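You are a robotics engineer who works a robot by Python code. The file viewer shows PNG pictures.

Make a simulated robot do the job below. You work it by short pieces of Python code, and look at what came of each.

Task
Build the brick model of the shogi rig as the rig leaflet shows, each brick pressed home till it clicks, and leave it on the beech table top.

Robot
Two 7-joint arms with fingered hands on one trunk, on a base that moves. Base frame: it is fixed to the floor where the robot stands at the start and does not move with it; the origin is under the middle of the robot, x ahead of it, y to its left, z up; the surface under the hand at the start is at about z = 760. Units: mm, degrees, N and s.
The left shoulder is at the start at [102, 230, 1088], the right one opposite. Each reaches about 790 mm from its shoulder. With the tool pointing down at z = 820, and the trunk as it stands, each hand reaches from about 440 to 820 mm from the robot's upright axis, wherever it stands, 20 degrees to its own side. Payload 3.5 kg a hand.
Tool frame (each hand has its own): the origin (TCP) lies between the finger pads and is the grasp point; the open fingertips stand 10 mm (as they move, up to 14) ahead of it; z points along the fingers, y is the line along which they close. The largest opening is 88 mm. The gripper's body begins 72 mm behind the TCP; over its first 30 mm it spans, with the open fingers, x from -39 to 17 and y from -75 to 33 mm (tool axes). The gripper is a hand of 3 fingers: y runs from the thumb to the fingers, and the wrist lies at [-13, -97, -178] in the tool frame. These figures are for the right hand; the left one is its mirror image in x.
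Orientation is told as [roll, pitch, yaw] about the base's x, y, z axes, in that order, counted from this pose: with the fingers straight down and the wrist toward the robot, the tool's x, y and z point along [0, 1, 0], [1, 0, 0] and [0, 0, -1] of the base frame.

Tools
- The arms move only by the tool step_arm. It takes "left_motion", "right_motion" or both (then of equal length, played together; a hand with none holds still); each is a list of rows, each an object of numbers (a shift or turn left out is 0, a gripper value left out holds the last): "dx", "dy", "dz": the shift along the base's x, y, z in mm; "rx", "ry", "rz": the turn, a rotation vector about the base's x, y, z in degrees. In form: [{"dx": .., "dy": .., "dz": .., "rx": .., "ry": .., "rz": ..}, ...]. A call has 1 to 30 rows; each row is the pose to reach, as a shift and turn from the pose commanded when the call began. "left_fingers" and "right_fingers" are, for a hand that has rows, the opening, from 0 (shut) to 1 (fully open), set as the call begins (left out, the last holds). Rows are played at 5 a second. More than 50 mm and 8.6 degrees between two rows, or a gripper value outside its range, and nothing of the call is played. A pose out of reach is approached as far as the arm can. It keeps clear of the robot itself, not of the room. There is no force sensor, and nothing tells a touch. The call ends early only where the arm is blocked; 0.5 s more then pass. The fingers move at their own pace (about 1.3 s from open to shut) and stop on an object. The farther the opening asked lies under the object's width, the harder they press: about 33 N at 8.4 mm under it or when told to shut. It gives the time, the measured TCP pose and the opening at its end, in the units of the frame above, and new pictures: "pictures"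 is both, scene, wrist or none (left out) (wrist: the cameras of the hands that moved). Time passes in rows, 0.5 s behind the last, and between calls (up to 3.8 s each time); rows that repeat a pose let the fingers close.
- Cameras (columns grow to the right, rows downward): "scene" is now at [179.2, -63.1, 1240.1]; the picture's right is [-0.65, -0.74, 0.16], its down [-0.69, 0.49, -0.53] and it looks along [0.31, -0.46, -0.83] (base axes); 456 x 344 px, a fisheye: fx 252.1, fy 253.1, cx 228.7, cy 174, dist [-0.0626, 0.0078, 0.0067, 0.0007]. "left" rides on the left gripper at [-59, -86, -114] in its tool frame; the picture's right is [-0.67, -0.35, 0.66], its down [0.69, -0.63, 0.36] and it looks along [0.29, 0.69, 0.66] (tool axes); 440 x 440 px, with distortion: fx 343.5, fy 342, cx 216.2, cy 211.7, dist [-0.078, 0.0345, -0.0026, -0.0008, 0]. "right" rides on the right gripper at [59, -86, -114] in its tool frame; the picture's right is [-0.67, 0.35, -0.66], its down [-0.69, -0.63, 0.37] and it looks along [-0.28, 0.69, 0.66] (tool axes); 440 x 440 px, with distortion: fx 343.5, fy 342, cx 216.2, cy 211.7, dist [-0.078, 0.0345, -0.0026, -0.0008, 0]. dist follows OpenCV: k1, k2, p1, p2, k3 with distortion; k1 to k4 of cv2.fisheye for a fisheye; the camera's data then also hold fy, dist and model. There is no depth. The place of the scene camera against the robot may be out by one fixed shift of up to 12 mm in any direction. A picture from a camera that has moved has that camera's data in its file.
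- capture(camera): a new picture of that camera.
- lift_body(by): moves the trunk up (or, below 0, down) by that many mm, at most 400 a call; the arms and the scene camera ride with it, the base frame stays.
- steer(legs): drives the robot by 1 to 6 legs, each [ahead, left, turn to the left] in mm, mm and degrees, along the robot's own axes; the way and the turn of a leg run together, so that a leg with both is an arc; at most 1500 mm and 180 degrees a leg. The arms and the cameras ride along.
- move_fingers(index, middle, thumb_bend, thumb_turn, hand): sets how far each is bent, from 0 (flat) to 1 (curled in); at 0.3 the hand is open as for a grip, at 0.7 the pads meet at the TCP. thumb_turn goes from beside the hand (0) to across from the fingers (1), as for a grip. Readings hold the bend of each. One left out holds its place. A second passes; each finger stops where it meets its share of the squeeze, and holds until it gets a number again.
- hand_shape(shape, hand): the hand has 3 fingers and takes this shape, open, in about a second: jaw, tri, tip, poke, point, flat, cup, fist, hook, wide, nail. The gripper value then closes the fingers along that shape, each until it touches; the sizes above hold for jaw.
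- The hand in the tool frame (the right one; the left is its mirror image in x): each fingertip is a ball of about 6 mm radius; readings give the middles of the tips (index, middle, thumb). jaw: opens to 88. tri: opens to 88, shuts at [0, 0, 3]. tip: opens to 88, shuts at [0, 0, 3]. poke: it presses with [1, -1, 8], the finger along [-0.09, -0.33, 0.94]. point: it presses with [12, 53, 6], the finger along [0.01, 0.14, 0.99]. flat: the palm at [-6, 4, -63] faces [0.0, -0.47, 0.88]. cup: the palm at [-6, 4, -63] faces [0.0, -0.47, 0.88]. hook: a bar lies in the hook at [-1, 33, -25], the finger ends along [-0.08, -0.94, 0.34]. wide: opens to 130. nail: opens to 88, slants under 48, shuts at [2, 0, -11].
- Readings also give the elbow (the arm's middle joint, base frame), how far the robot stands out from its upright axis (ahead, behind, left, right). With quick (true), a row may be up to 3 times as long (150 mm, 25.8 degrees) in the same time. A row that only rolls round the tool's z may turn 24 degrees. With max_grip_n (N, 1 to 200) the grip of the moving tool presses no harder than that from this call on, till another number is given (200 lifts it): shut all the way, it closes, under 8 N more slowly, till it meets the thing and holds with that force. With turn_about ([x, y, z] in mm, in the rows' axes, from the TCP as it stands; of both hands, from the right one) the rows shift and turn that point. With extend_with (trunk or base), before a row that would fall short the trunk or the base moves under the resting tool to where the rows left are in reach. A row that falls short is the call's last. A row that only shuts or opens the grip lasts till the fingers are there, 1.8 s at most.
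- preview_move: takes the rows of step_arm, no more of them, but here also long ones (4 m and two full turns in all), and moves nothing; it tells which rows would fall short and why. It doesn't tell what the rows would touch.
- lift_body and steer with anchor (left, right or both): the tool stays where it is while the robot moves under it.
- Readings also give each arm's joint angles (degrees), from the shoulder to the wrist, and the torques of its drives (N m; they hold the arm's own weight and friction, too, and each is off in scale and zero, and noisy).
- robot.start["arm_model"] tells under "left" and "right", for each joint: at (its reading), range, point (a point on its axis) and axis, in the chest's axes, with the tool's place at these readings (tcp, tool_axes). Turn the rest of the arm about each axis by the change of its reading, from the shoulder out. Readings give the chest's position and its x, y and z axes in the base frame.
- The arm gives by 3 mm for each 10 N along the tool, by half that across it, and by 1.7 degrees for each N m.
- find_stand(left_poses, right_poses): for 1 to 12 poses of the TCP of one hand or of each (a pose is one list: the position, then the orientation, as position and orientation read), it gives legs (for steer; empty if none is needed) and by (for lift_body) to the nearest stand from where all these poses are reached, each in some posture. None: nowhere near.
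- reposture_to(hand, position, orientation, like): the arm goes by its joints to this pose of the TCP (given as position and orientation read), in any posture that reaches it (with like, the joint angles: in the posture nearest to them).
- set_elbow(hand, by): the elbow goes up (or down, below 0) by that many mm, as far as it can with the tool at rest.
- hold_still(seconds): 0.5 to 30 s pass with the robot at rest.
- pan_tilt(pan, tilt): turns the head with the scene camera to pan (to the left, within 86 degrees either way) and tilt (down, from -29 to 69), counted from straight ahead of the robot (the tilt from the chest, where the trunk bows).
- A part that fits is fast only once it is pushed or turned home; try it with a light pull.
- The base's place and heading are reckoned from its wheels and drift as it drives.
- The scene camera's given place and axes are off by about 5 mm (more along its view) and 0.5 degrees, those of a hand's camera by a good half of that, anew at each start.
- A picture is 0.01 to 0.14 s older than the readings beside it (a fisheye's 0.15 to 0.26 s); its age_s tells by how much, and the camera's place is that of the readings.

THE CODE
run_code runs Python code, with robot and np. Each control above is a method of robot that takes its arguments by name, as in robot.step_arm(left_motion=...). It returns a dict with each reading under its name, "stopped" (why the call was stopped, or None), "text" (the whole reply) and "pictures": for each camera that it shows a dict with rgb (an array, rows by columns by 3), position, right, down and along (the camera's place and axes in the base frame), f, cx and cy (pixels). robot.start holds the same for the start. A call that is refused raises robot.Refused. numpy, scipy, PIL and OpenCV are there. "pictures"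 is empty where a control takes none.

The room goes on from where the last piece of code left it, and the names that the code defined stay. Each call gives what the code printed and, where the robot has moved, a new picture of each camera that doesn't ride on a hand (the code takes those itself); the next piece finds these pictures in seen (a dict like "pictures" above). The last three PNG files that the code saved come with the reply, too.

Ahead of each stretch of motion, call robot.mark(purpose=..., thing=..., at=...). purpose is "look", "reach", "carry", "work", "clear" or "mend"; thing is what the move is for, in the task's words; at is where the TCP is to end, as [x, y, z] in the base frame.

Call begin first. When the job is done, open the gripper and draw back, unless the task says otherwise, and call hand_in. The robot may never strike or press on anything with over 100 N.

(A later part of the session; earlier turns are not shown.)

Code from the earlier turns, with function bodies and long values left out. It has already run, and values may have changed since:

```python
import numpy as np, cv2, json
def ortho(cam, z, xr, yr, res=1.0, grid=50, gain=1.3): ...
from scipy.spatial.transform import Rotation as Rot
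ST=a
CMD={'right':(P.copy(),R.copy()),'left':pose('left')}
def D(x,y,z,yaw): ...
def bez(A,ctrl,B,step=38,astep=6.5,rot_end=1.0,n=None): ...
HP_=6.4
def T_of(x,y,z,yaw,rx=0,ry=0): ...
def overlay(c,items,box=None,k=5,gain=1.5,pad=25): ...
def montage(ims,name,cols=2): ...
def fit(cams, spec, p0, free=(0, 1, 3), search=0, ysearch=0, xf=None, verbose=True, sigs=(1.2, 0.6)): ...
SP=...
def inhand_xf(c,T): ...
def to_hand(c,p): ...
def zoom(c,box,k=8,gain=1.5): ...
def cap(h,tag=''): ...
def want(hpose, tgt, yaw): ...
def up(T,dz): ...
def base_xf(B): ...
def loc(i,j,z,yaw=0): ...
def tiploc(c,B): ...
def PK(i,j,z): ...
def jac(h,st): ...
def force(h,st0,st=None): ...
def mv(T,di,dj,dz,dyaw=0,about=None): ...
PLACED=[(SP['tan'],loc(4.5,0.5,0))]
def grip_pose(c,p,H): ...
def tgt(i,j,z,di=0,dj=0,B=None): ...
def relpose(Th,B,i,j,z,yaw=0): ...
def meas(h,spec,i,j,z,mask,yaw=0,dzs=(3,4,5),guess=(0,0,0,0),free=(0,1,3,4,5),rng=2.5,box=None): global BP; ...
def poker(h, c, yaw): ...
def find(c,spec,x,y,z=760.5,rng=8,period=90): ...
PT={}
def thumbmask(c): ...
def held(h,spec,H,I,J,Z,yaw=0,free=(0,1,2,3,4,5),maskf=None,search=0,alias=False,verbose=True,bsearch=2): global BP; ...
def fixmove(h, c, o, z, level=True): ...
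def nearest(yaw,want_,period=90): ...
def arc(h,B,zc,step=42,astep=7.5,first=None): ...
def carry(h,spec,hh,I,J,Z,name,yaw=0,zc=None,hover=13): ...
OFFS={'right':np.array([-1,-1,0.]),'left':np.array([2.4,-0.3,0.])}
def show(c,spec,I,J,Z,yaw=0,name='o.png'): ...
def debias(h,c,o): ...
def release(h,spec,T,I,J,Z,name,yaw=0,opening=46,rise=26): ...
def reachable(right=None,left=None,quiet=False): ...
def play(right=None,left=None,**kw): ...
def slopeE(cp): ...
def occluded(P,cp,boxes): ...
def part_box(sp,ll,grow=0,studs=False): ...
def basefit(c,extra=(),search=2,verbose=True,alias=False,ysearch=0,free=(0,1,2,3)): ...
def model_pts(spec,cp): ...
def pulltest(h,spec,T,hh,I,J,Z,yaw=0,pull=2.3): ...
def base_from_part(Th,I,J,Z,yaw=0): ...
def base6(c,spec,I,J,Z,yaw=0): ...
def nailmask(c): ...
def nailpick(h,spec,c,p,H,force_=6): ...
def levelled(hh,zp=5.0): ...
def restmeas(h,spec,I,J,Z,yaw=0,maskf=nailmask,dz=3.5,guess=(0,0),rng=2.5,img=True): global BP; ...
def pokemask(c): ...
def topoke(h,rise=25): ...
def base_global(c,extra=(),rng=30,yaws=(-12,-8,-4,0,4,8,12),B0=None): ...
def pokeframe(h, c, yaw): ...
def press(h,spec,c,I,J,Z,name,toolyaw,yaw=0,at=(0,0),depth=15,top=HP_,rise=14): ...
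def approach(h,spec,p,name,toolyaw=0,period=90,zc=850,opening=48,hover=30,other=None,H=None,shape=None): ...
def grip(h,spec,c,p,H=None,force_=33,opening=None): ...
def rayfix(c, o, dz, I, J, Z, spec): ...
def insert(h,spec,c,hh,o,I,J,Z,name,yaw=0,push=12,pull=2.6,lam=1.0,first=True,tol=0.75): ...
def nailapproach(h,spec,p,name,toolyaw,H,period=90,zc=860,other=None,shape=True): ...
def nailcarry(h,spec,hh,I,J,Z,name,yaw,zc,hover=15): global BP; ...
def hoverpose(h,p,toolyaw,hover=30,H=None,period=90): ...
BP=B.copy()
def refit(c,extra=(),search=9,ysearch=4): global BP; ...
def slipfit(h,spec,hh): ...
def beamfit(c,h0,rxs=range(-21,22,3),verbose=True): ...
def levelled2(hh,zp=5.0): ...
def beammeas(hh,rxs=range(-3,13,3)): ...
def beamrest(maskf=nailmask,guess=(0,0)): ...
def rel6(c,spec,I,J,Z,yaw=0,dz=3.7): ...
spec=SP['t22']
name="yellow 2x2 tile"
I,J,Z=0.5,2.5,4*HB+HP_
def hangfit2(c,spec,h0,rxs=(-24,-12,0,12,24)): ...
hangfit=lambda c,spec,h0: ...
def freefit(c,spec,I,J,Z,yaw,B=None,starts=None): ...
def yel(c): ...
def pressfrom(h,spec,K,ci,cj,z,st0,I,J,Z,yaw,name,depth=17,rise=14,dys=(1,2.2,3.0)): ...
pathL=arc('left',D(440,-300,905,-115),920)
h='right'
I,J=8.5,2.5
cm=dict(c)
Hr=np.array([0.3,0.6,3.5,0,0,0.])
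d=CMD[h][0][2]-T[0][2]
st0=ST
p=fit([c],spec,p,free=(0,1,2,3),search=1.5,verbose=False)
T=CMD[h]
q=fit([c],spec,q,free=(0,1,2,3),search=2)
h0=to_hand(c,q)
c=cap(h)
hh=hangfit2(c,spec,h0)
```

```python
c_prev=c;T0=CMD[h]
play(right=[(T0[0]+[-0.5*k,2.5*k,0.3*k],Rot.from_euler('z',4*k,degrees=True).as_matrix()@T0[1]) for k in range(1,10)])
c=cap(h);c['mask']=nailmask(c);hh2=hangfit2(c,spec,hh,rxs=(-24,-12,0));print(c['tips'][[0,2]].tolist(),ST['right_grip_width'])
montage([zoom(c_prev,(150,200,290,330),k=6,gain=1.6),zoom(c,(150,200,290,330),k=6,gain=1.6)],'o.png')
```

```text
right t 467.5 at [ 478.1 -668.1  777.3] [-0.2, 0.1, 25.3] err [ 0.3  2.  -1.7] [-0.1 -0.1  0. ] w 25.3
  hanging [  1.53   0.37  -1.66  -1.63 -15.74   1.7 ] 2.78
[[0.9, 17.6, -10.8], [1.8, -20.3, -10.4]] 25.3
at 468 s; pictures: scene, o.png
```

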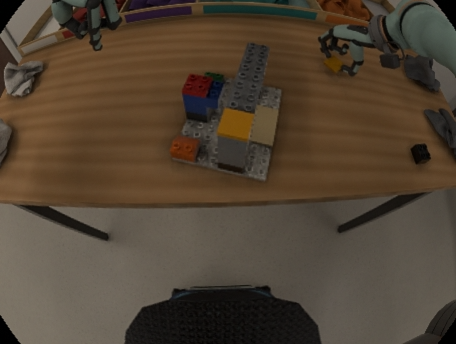

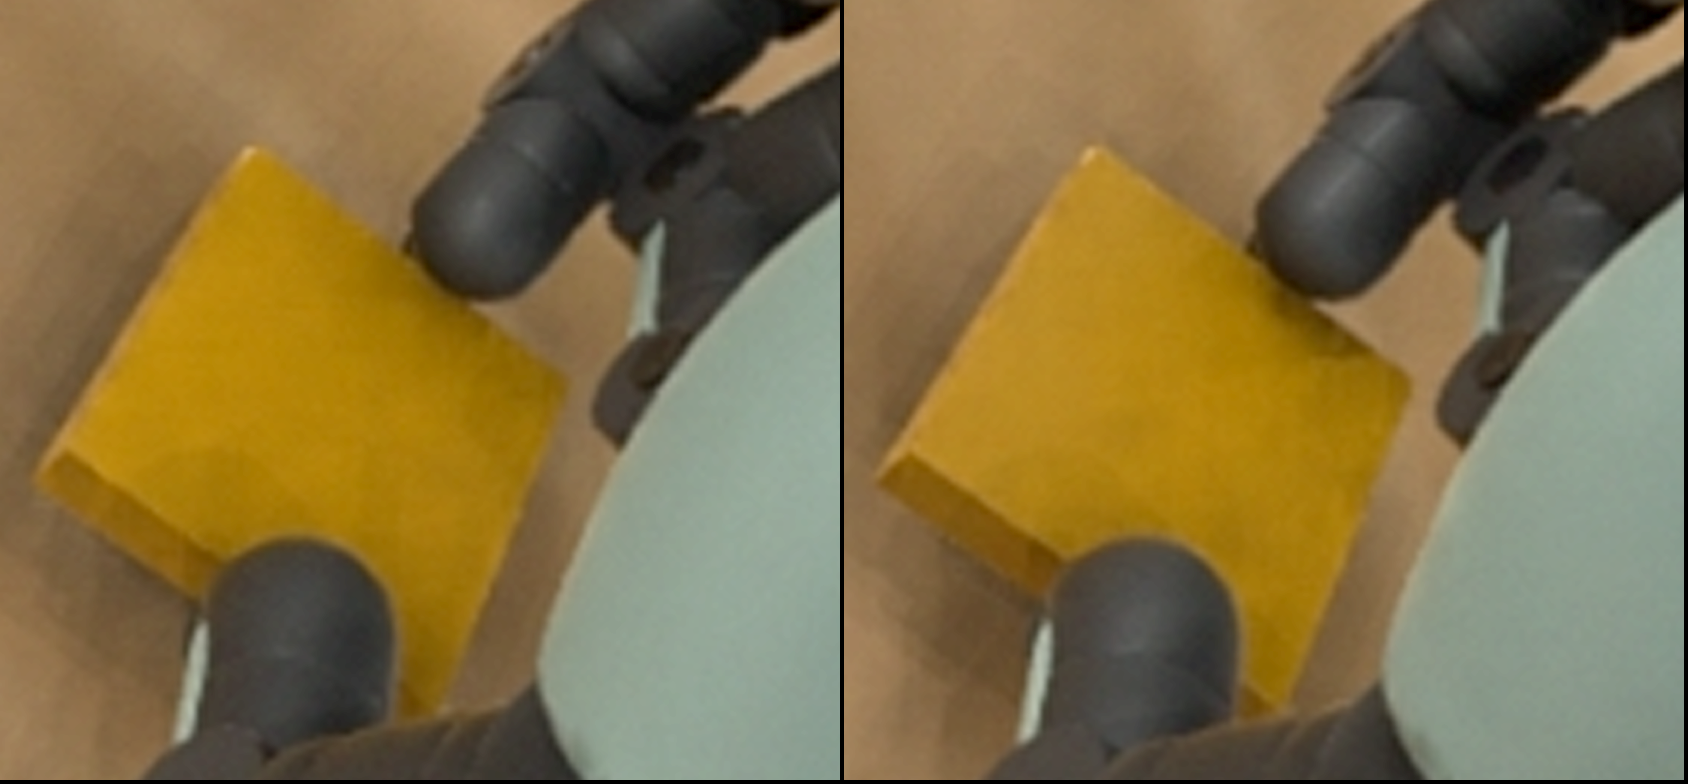

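```python
hh=hh2.copy();hh[2]=-0.8
Tt=want(levelled(hh),tgt(I,J,Z+17),BP[3]+90);Tt=(Tt[0]+OFFS[h],Tt[1]);print(OFFS[h],Tt[0])
Rb=T_of(*BP)[1];e=Tt[0]
c1=e+Rb@[10,-125,0];c1[2]=765;c2=e+Rb@[0,-105,0];c2[2]=905
path=bez(CMD[h],[c1,c2],Tt,step=14,astep=4)
for q in path:
    l=Rb.T@(q[0]-tgt(I,J,Z));print(l.round(),end=' ')
```

```text
[-1. -1.  0.] [ 438.11203867 -496.94252001  867.58961104]
[ 106. -141.  -71.] [  99. -140.  -72.] [  90. -138.  -71.] [  80. -136.  -70.] [  70. -134.  -67.] [  60. -131.  -62.] [  50. -128.  -55.] [  40. -124.  -47.] [  32. -119.  -38.] [  25. -113.  -28.] [  19. -106.  -17.] [ 14. -99.  -7.] [ 10. -90.   2.] [  7. -80.  11.] [  5. -69.  17.] [  3. -57.  22.] [  2. -46.  24.] [  2. -35.  24.] [  2. -25.  24.] [  1. -16.  22.] [ 1. -9. 20.] [ 1. -3. 18.]
at 468 s; pictures: none, as the robot has not moved
```

```python
play(right=path)
c=cap(h);c['mask']=nailmask(c);print(c['w'],c['tips'][[0,2]].tolist())
hh=hangfit2(c,spec,hh2,rxs=(-32,-24,-16,-8))
B=refit(c,[(spec,c['Th'])],search=5,ysearch=0)
oh=relpose(c['Th'],B,I,J,Z,90);Tl=inhand_xf(c,T_of(*levelled(hh)));o=relpose(Tl,B,I,J,Z,90);print('hang',oh.round(2),'level',o.round(2))
montage([overlay(c,[(spec,c['Th'])],k=4,gain=1.6,pad=40),overlay(c,[(SP['model'],T_of(*B))],box=(0,0,440,440),k=2,gain=1.6)],'o.png')
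```

```text
right t 473.0 at [ 439.9 -494.6  866. ] [-0.1, 0.1, 65.9] err [ 1.8  2.3 -1.6] [-0.1 -0.1  0.1] w 25.2
25.2 [[0.9, 17.6, -10.8], [1.8, -20.3, -10.4]]
  hanging [  1.01   0.21  -1.1   -1.16 -17.63   1.74] 4.11
base [ 388.15 -450.4   759.89  -25.44    0.      0.  ] 4.23
hang [ -0.06  -1.93  15.5    0.05  -1.26 -17.73] level [-1.58 -1.82 15.26  0.26  0.08 -0.07]
at 473 s; pictures: scene, o.png
```

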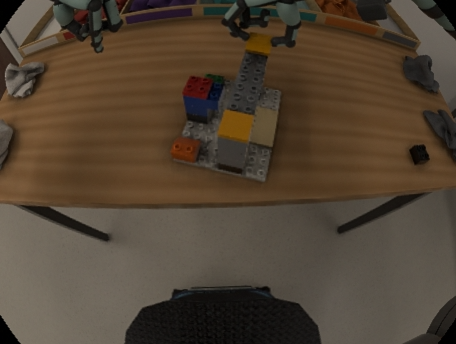

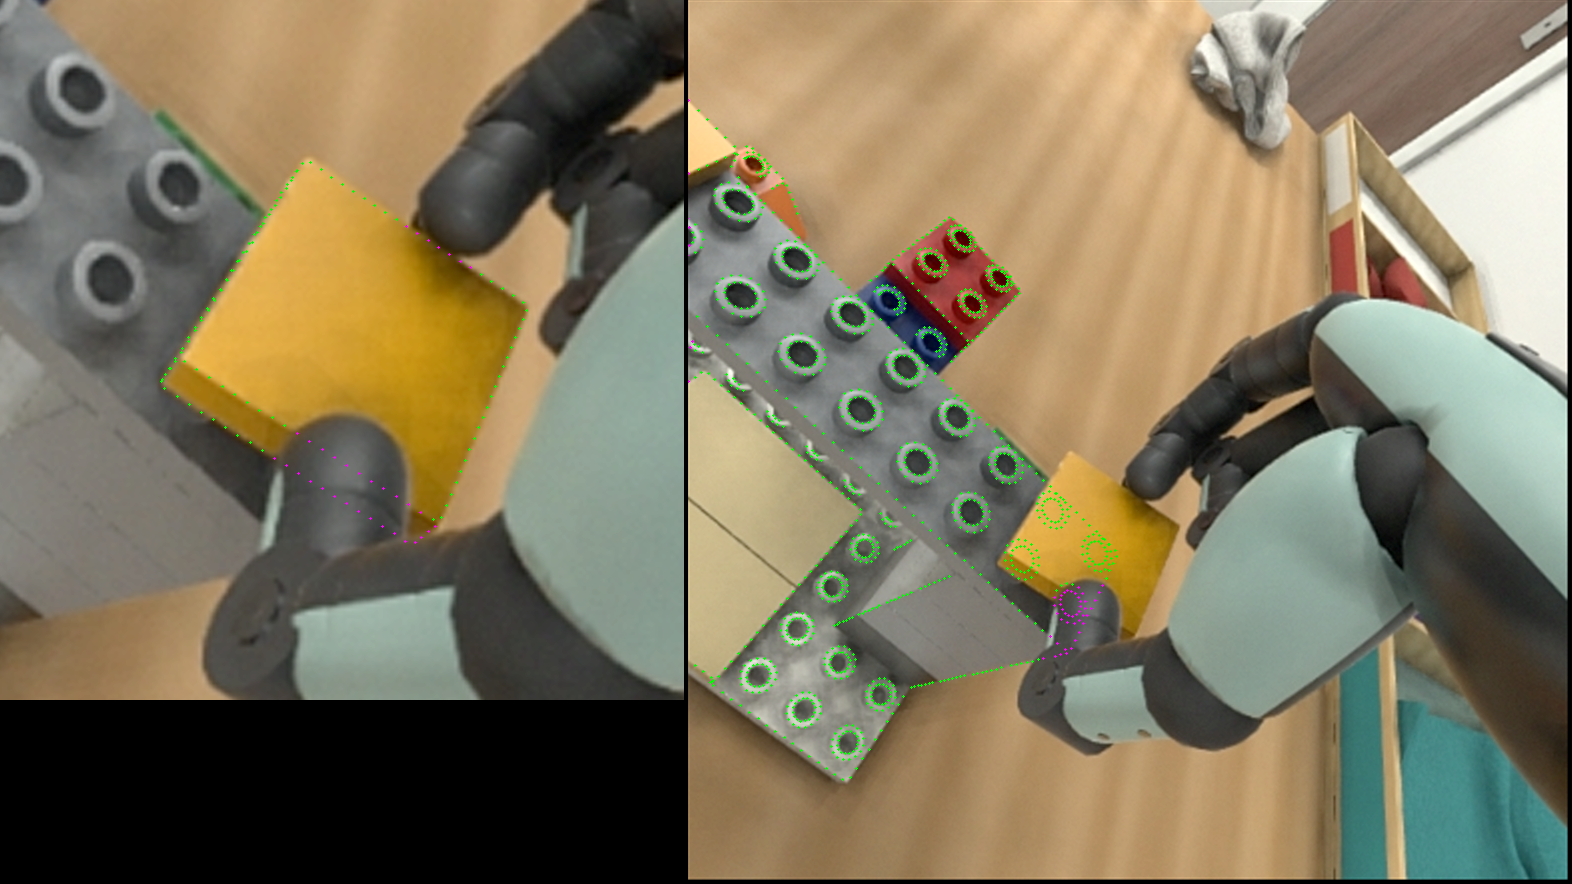

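```python
c['Th']=Tl;oc=o.copy();oc[0]-=0.2;oc[1]-=0.4
T=fixmove(h,c,oc,5.0,level=False)
play(right=[up(T,7),up(T,4),up(T,2),T])
def tilemeas(yaw,maskf=nailmask,starts=((0,0),(0,-6),(0,-12),(0,-17),(-6,0),(6,0),(-6,-8),(6,-8)),z0=4.5):
    c=cap(h);c['mask']=maskf(c);B=refit(c,[(spec,loc(I,J,Z+5,yaw))],search=3,ysearch=0);n0=np.array(loc(I,J,Z,yaw));res=[]
    for rx,ry in starts:
        q=fit([c],spec,n0+[0,0,z0,0,rx,ry],free=(0,1,2,3,4,5),xf=base_xf(B),verbose=False,search=2,sigs=(0.9,0.6));res.append((fit.score,q))
    res.sort(key=lambda r:-r[0])
    for s,q in res[:3]:print('   free',(q-n0).round(2),'%.2f'%s)
    ql=fit([c],spec,n0+[0,0,3.5,0,0,0],free=(0,1,3),xf=base_xf(B),verbose=False,search=2,sigs=(0.9,0.6));print('   level',(ql-n0).round(2),'%.2f'%fit.score,'w',c['w'])
    c['Th']=base_xf(B)(c,T_of(*res[0][1]));c['free']=res[0][1]-n0;c['level']=ql-n0
    montage([overlay(c,[(spec,c['Th'])],k=6,gain=1.5,pad=25),overlay(c,[(spec,base_xf(B)(c,T_of(*ql)))],k=6,gain=1.5,pad=25)],'o.png');return c
c=tilemeas(90)
```

```text
right t 474.3 at [ 440.4 -493.6  854.7] [-0.1, 0.1, 65.9] err [-0.3  2.1 -2.6] [-0.1 -0.1  0.3] w 24.7
base [ 387.75 -450.75  760.32  -25.5     0.      0.  ] 4.04
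   free [ 0.6   0.12  4.41  2.44  0.36 -6.94] 3.28
   free [ 0.61  0.15  4.37  2.46  0.37 -6.98] 3.28
   free [ 0.61  0.16  4.37  2.46  0.37 -6.98] 3.28
   level [1.73 0.21 3.5  3.07 0.   0.  ] 2.33 w 24.7
at 474 s; pictures: scene, o.png
```

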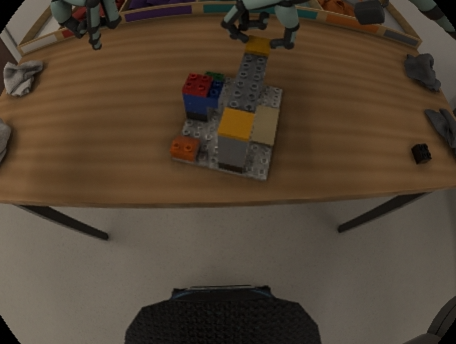

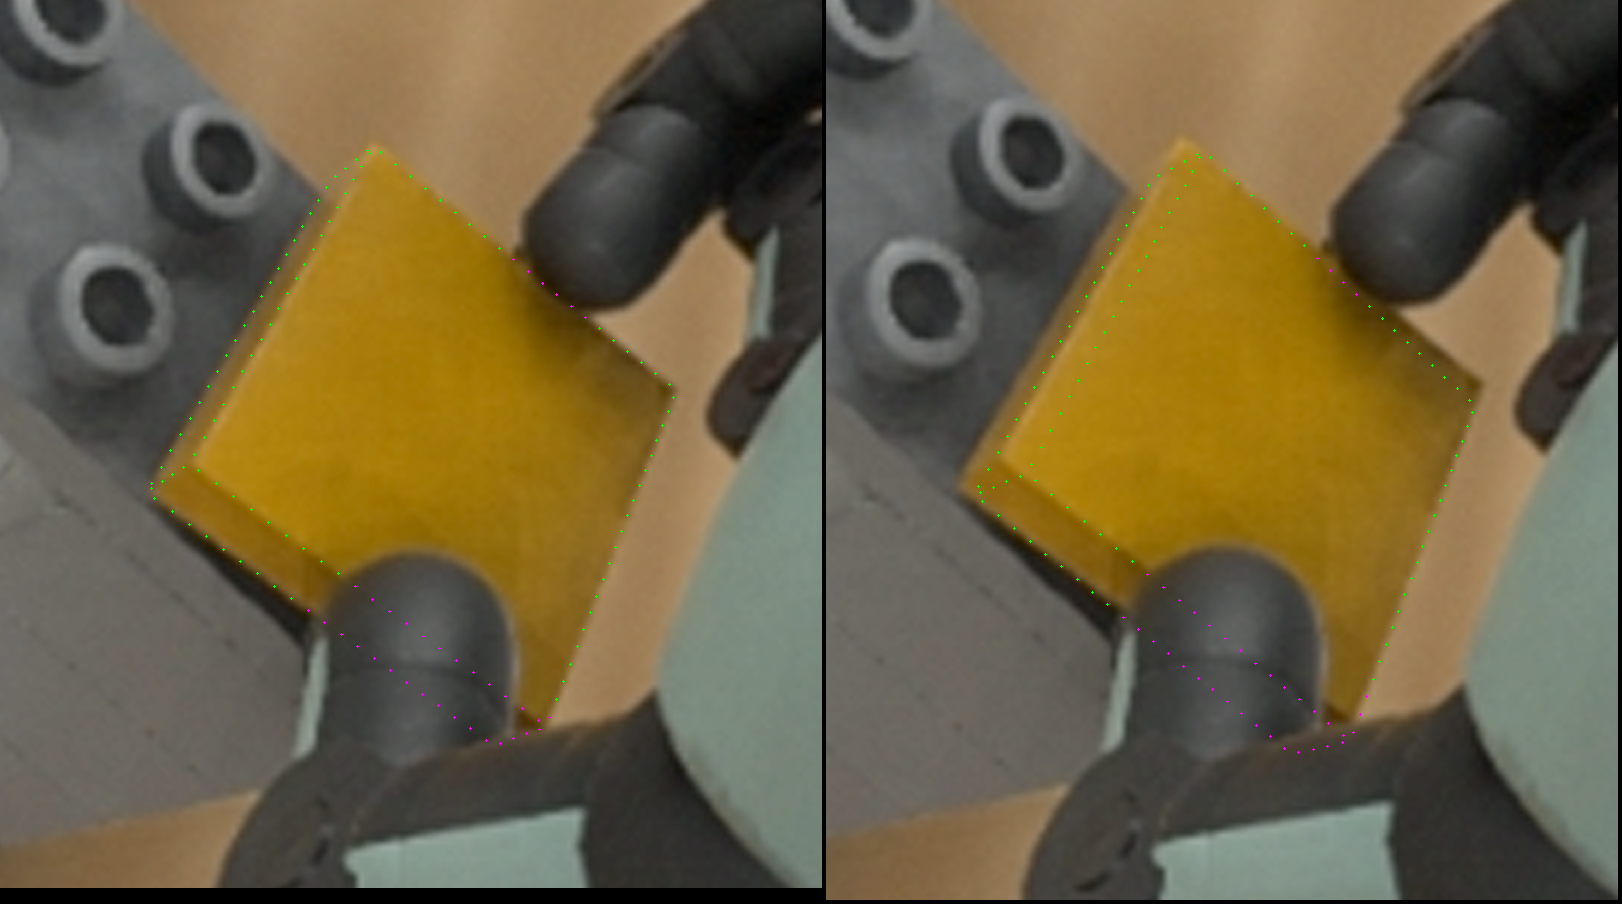

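```python
T=mv(CMD[h],0,-0.2,-1.8,dyaw=-2.4)
play(right=[up(T,1.2),T])
c=tilemeas(90,z0=3.6)
```

```text
right t 474.9 at [ 441.1 -493.3  854.4] [0.0, 0.1, 63.3] err [ 0.5  2.6 -1.1] [-0.1  0.   0.1] w 24.8
base [ 389.53 -452.05  760.72  -25.48    0.      0.  ] 4.19
   free [ 0.36  0.63  3.1  -0.25  1.78 -7.37] 3.37
   free [ 0.42  0.75  2.96 -0.08  1.77 -7.6 ] 3.37
   free [ 0.41  0.74  2.98 -0.08  1.76 -7.58] 3.37
   level [-0.17 -0.59  3.5  -0.4   0.    0.  ] 2.41 w 24.8
at 475 s; pictures: scene, o.png
```

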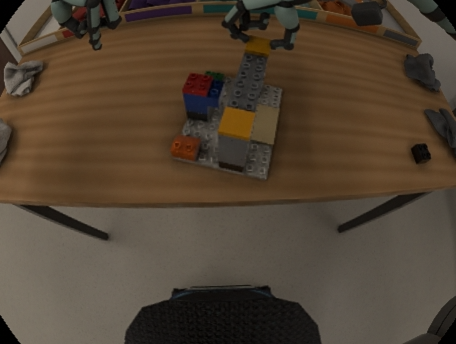

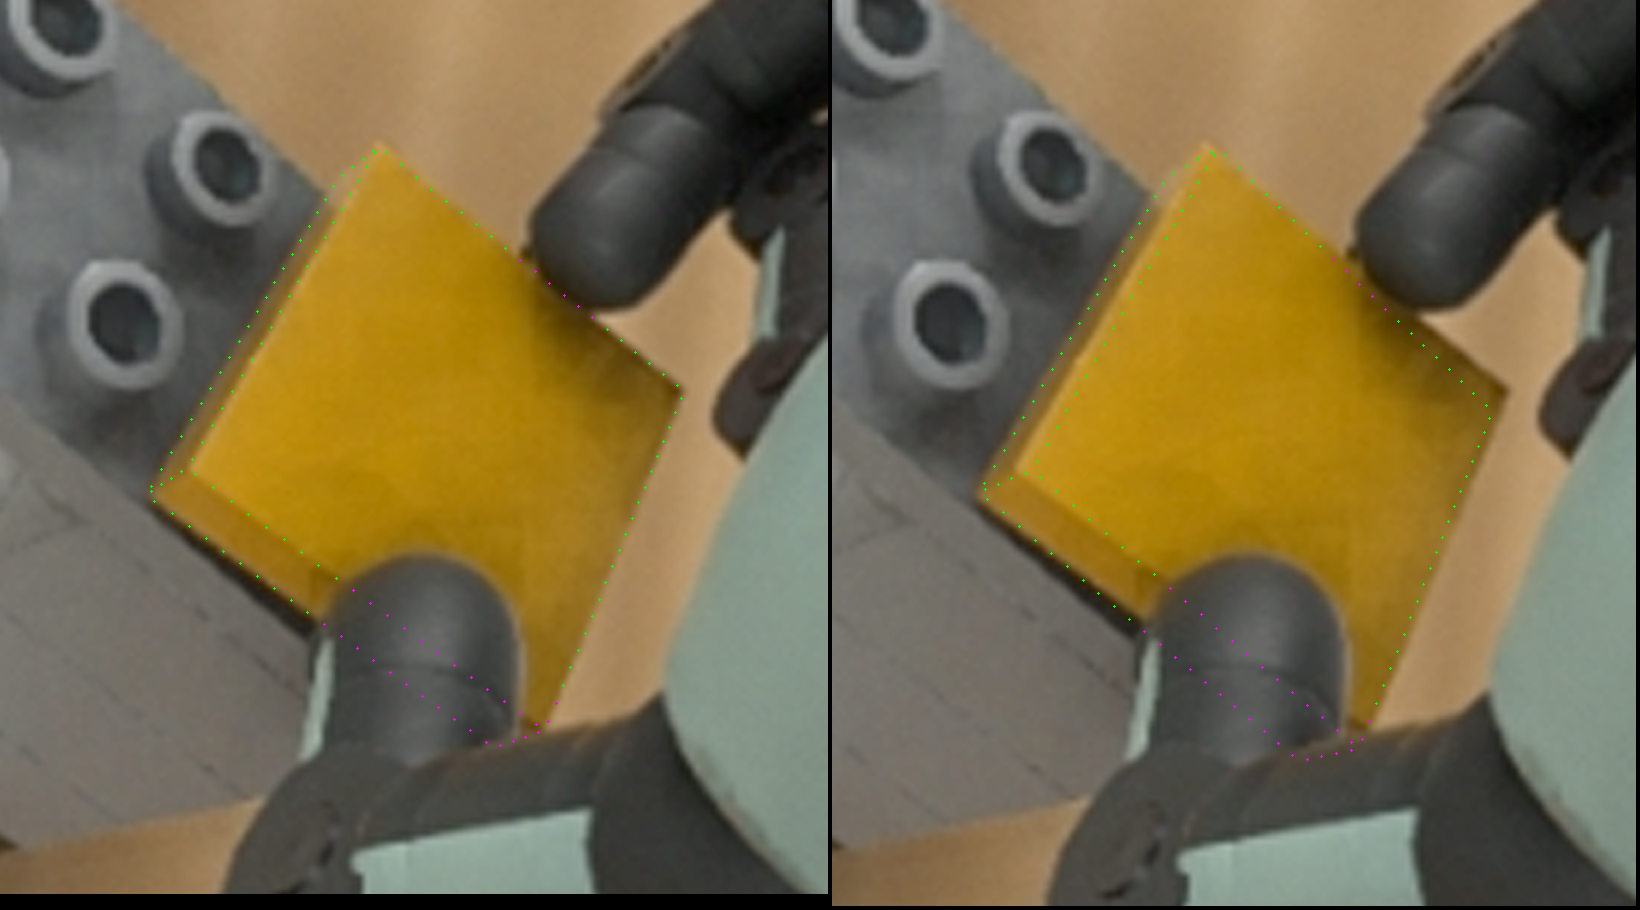

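```python
T=CMD[h];robot.mark(purpose="clear",thing=name,at=list(up(T,22)[0]))
play(right=[T,T,up(T,3),up(T,12),up(T,22)],rf=42/88,max_grip_n=200)
c=tilemeas(90,z0=3.4)
```

```text
right t 477.1 at [ 441.6 -495.1  876.7] [-0.1, 0.1, 63.4] err [ 1.   0.8 -0.8] [-0.1 -0.   0.2] w 42.3
alias [((0, 0), 1.24), ((-1, 0), 0.89), ((1, 0), 0.73)]
base [ 394.87 -453.48  758.91  -22.66    0.      0.  ] 1.24
   free [-3.61  6.37  3.76  0.27  0.44 -8.53] 3.35
   free [-3.6   6.38  3.74  0.26  0.43 -8.55] 3.35
   free [-4.01  5.34  4.24  2.58 10.55 -6.21] 3.17
   level [-3.8   0.87  3.5  -0.06  0.    0.  ] 1.88 w 42.3
at 477 s; pictures: scene, o.png
```

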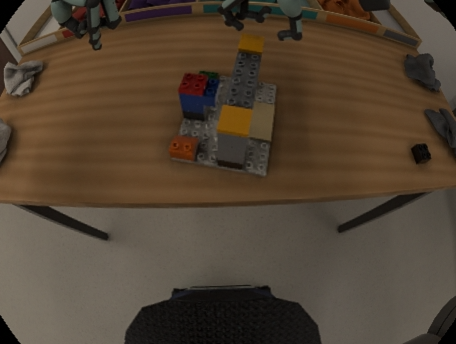

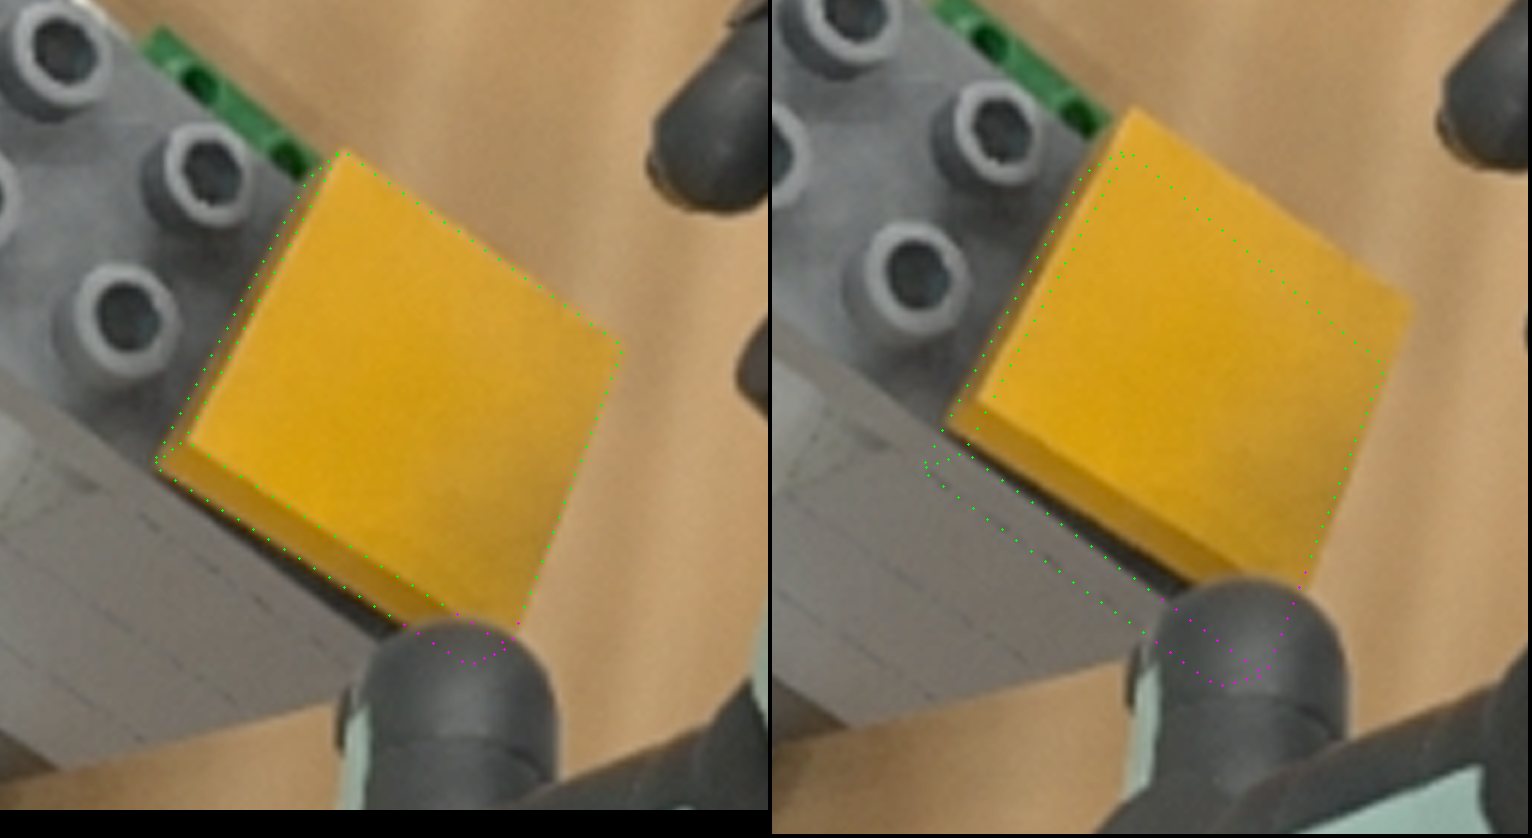

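```python
BP[:]=[391,-447,760,-22,0,0]
B=refit(c,[(spec,c['Th'])],search=10,ysearch=4)
n0=np.array(loc(I,J,Z,90));res=[]
for rx,ry in ((0,0),(0,-8),(3,-8),(-3,-8)):
    q=fit([c],spec,n0+[0,0,3.4,0,rx,ry],free=(0,1,2,3,4,5),xf=base_xf(B),verbose=False,search=2,sigs=(0.9,0.6));print((q-n0).round(2),'%.2f'%fit.score)
montage([overlay(c,[(SP['model'],T_of(*B)),(spec,base_xf(B)(c,T_of(*q)))],box=(0,0,440,440),k=2.5,gain=1.6)],'o.png',cols=1)
```

```text
base [ 393.16 -446.86  759.67  -22.34    0.      0.  ] 4.19
[ 0.47  0.63  2.92 -0.05  0.44 -8.62] 3.35
[ 0.45  0.59  2.96 -0.05  0.41 -8.58] 3.35
[ 0.44  0.58  2.99 -0.05  0.4  -8.54] 3.35
[ 0.44  0.58  2.99 -0.04  0.41 -8.54] 3.35
at 477 s; pictures: o.png
```

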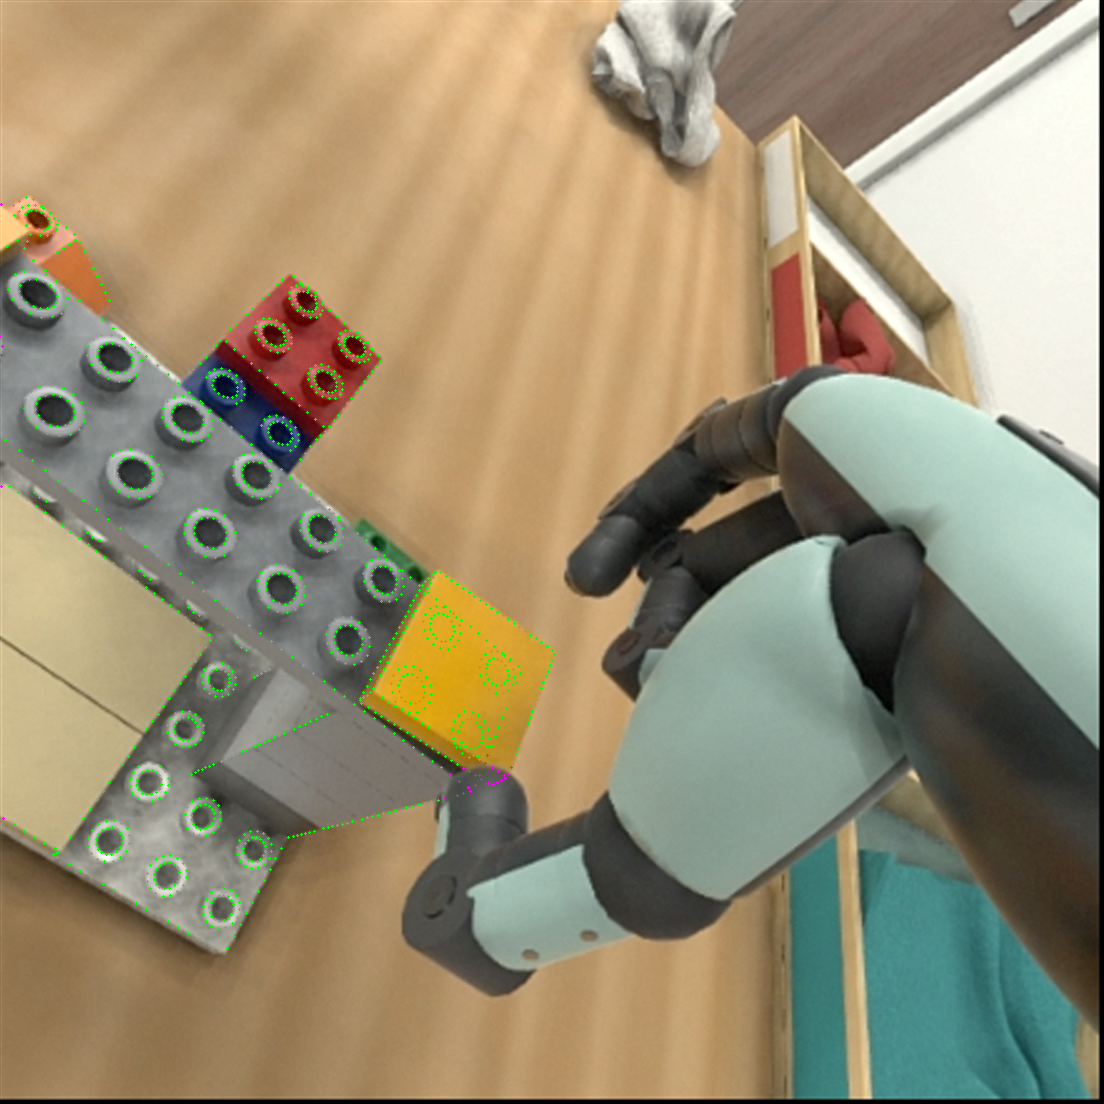

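```python
BP[2]=760
cs=cap('scene');montage([ortho(cs,765,(180,440),(-960,-680),res=0.35,grid=20)],'o.png',cols=1)
print(find(cs,SP['b22'],285,-785,rng=12))
```

```text
2x2 [ 282.8 -782.2  760.5   83.8] 2.64
[ 282.83621632 -782.22258919  760.5          83.81769384    0.
    0.        ]
at 477 s; pictures: o.png
```

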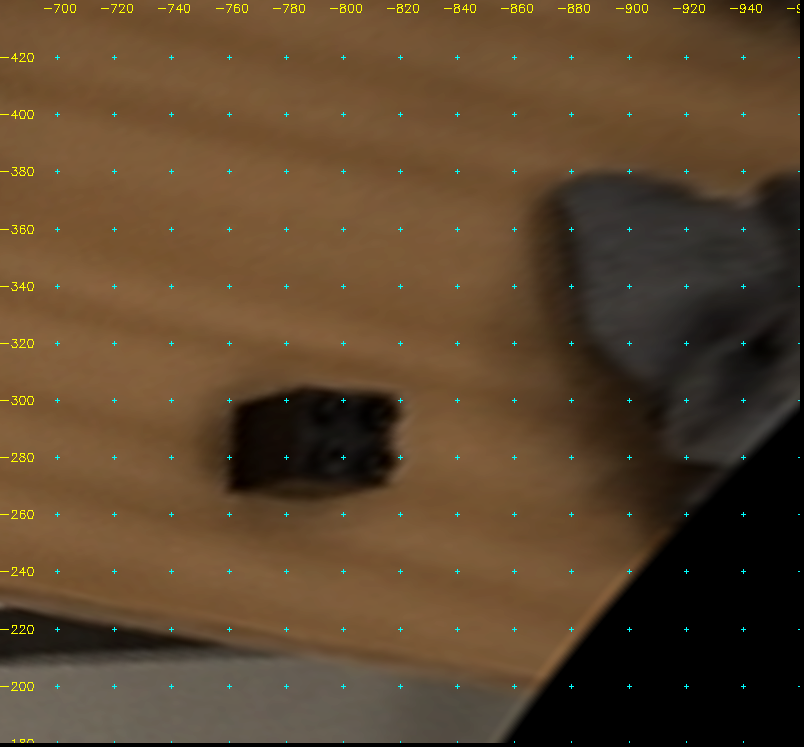

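```python
PT['k4']=np.array([275.5,-779,760.5,84.2,0,0.])
ci,cj=loc(I,J,Z)[:2];z=Z+HP_
cl=cap('left');K=pokeframe('left',cl,-90)
pathL=arc('left',K(ci+4,cj,0,z+14),905,step=26);print(len(pathL))
ck,pk,sc=approach('right',SP['b22'],PT['k4'],"black 2x2 brick",toolyaw=80,zc=890,shape='jaw',other={'left':pathL})
h='left';st0=ST
c=tilemeas(90,maskf=pokemask,z0=3.2,starts=((0,0),(0,-8),(3,-8)));print(tiploc(c,BP)[0],ci,cj,z)
montage([overlay(ck,[(SP['b22'],T_of(*pk))],k=4,gain=2,pad=50),overlay(c,[(spec,c['Th']),(SP['model'],T_of(*BP))],box=(0,0,440,440),k=2.2,gain=1.6)],'o2.png')
```

```text
10
right t 480.8 at [ 277.  -779.7  811.9] [-0.2, 0.0, 84.0] err [ 2.   1.3 -0.1] [-0.  -0.2 -0.2] w 42.3
left t 480.8 at [ 450.6 -487.7  880.9] [-0.4, -0.1, -112.4] err [-1.4  2.6  1.6] [ 0.1  0.4 -0.1] w 0.2
2x2 [ 277.25 -779.79  758.59   85.4     0.      0.  ] score 3.54 n 279
  rel [  2.37  -0.72 -52.18   1.39   0.12   0.16]
base [ 392.56 -447.75  760.97  -22.55    0.      0.  ] 3.94
   free [  0.68  -0.54   3.07   1.07  -0.13 -10.01] 3.57
   free [  0.69  -0.54   3.06   1.07  -0.13 -10.02] 3.57
   free [  0.74  -0.6    2.95   1.12  -0.11 -10.1 ] 3.57
   level [-0.46 -0.17  3.5  -3.12  0.    0.  ] 2.87 w 0.2
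[ 68.2 -13.2 112. ] 64.0 -16.0 89.60000000000001
at 484 s; pictures: scene, o.png, o2.png
```

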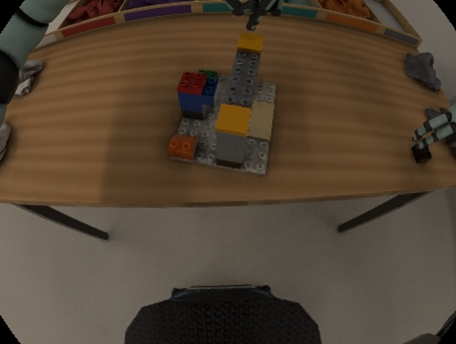

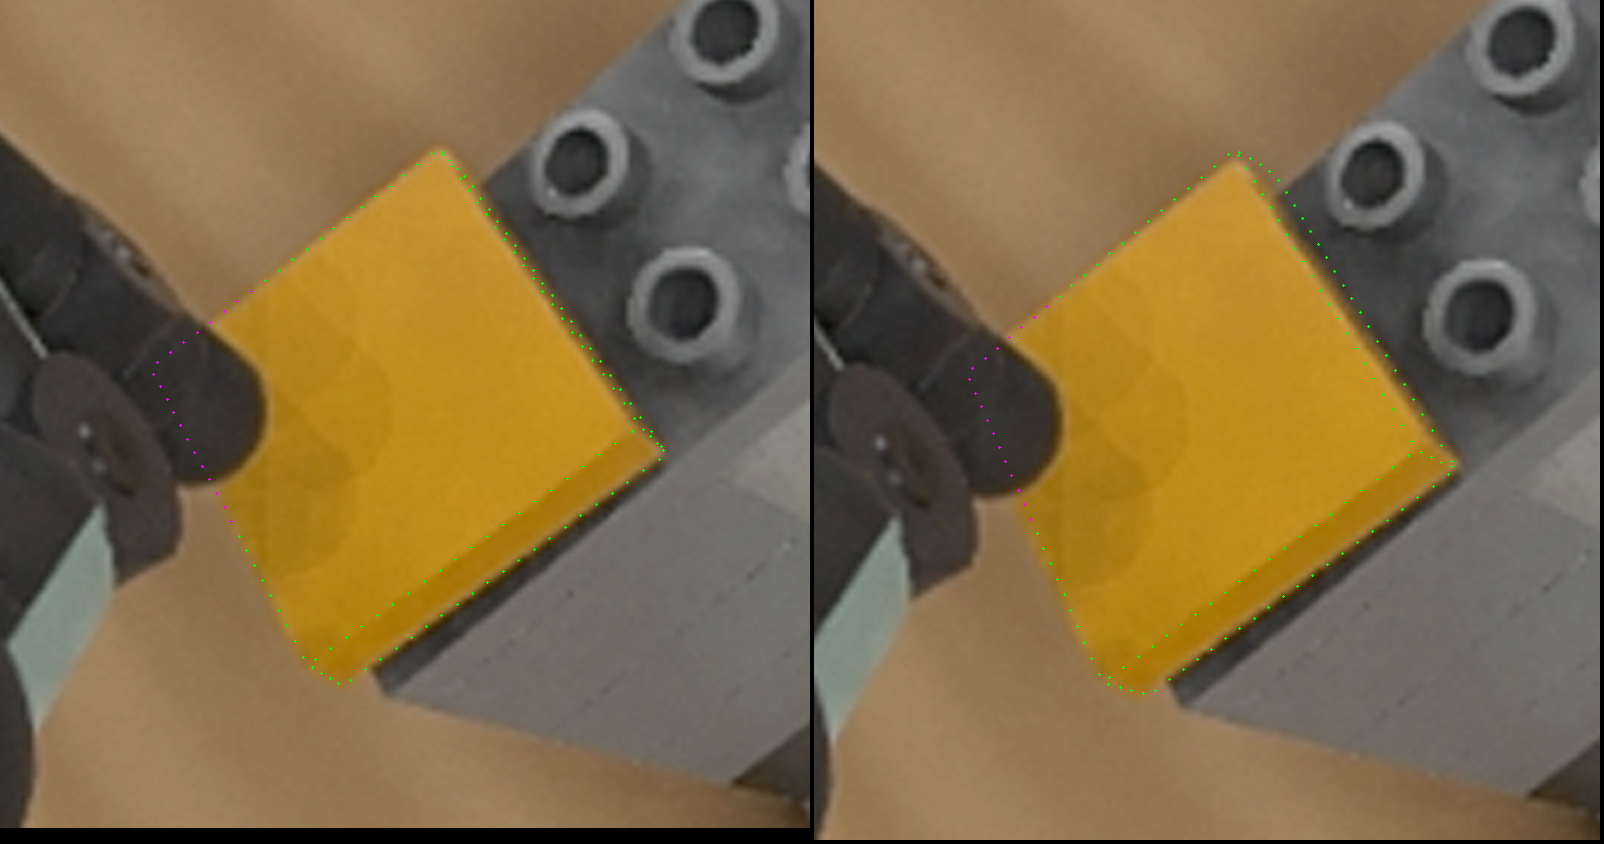

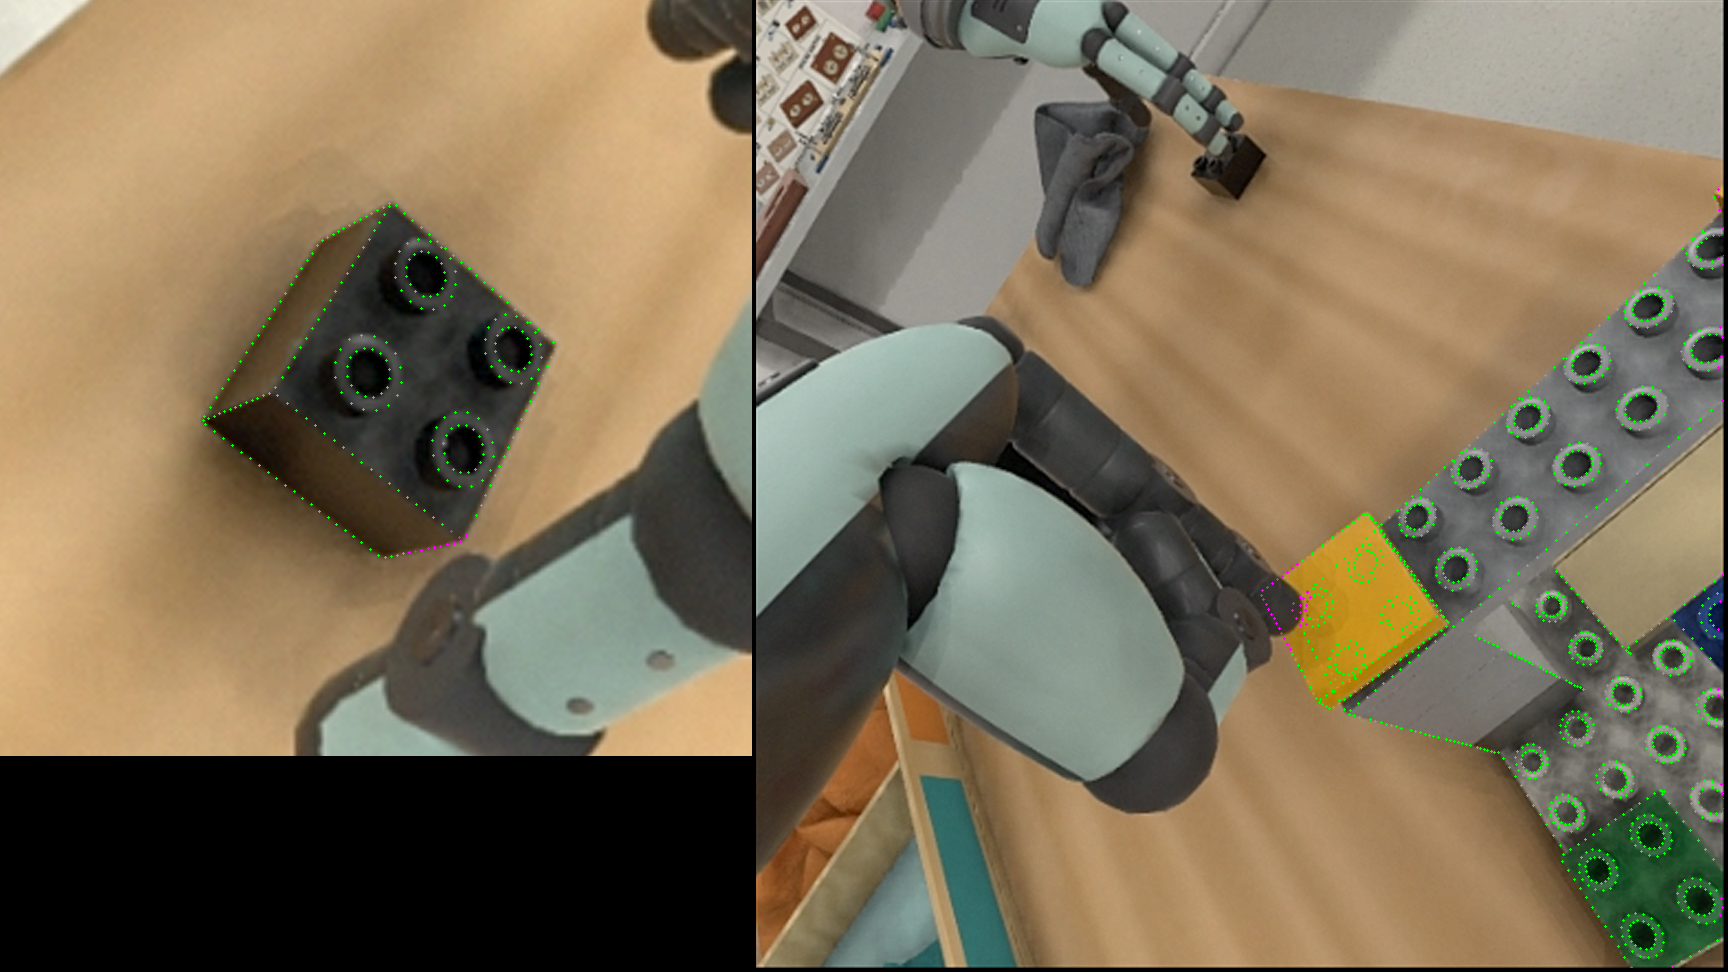

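```python
K=pokeframe(h,c,-90)
robot.mark(purpose="work",thing=name,at=list(K(ci+4,cj,0,z)[0]))
play(left=[K(ci+4,cj-1,0,z+9),K(ci+4,cj-1,0,z+5),K(ci+4,cj-1,0,z+2.5),K(ci+4,cj-1,0.3,z+0.5)])
c=tilemeas(90,maskf=pokemask,z0=3.4,starts=((0,0),(0,-4),(0,-8)));print('F',force(h,st0),tiploc(c,BP)[0])
```

```text
left t 485.5 at [ 450.9 -488.5  867.3] [-0.4, -0.1, -112.4] err [-0.4  1.9  2.6] [0.1 0.4 0.1] w 0.2
base [ 391.2  -448.26  760.9   -22.46    0.      0.  ] 3.92
   free [ 0.68 -1.11  1.18  0.15  1.21 -1.88] 3.04
   free [ 0.67 -1.11  1.2   0.13  1.19 -1.86] 3.03
   free [ 0.65 -1.04  1.31  0.18  1.14 -1.92] 3.03
   level [-0.3   0.    3.5  -0.73  0.    0.  ] 2.87 w 0.2
F [-0.8  0.4 -2.6] [ 67.  -15.   97.7]
at 486 s; pictures: scene, o.png
```

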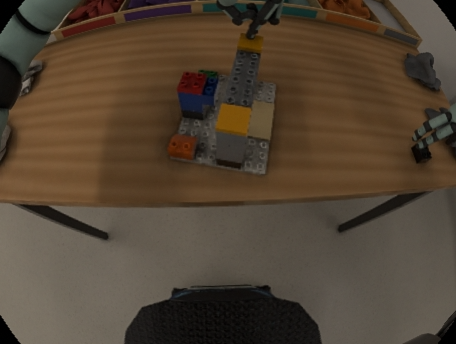

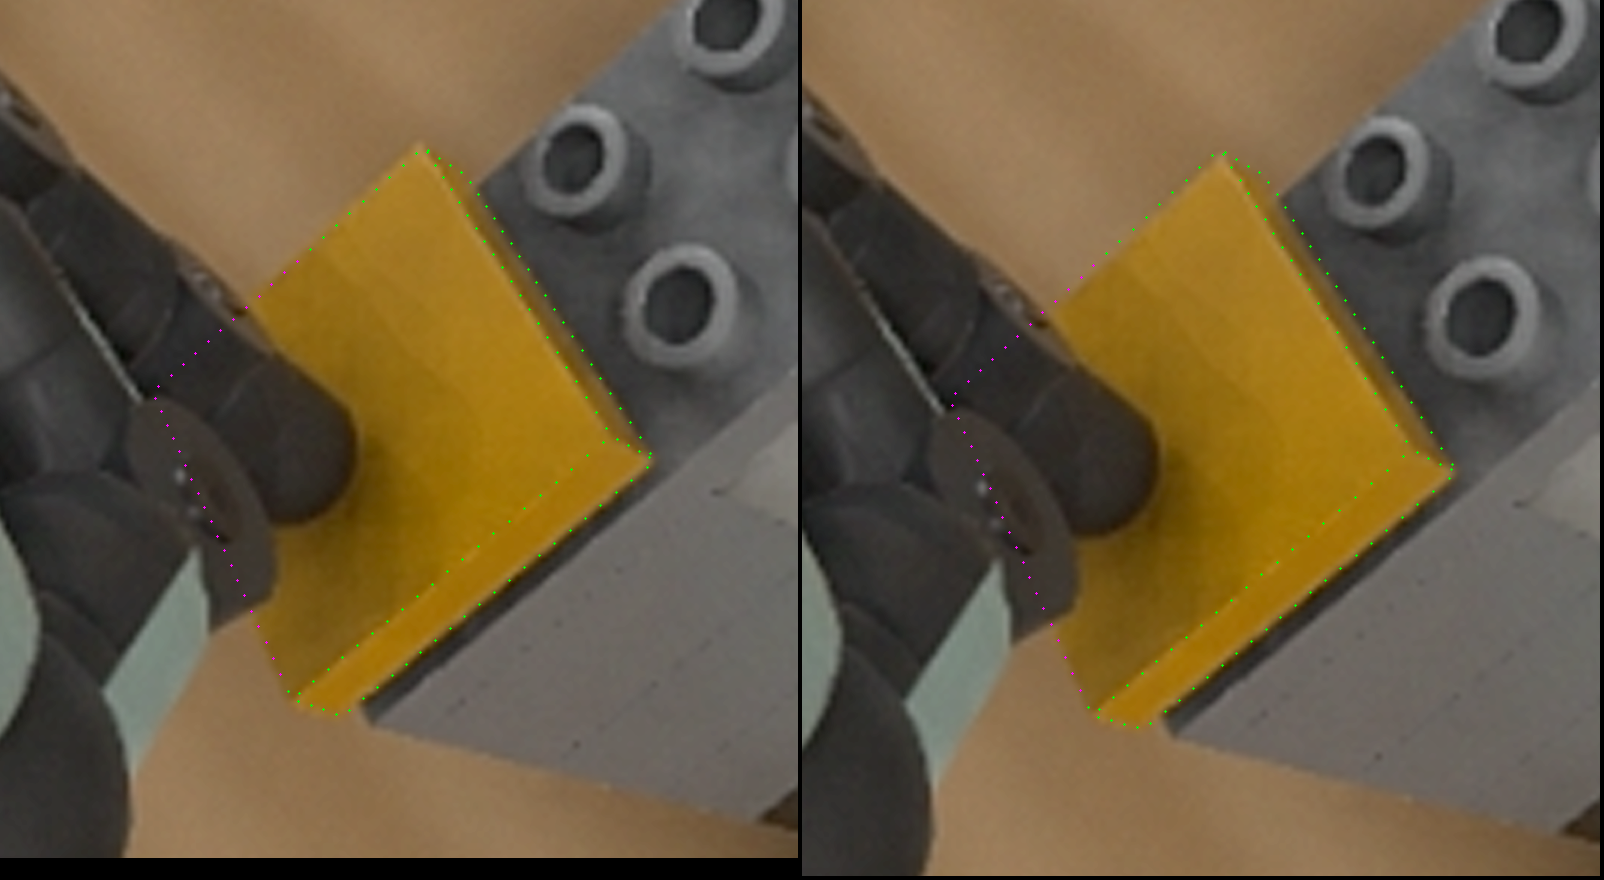

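```python
c=pressfrom(h,spec,K,ci+4,cj-1,z,st0,I,J,Z,90,name,depth=18,dys=(0.5,1.5,2.2))
```

```text
left t 489.3 at [ 451.1 -492.7  861.7] [0.0, -0.5, -112.3] err [ 0.5 -0.6 15.5] [-0.5  0.2  0.2] w 0.2
  F [ -7.5   4.9 -35. ] tip [ 66.2 -17.1  94.3]
left t 491.7 at [ 448.6 -487.5  880.6] [-0.1, 0.0, -112.4] err [-2.8  2.6  2.4] [0.  0.1 0.1] w 0.2
base [ 392.51 -447.37  759.59  -22.55    0.      0.  ] 3.98
tile off nominal [di,dj,dz,yaw,rx,ry] [0.   0.   0.19 0.   0.   0.  ] score 2.72
at 493 s; pictures: scene, o.png
```

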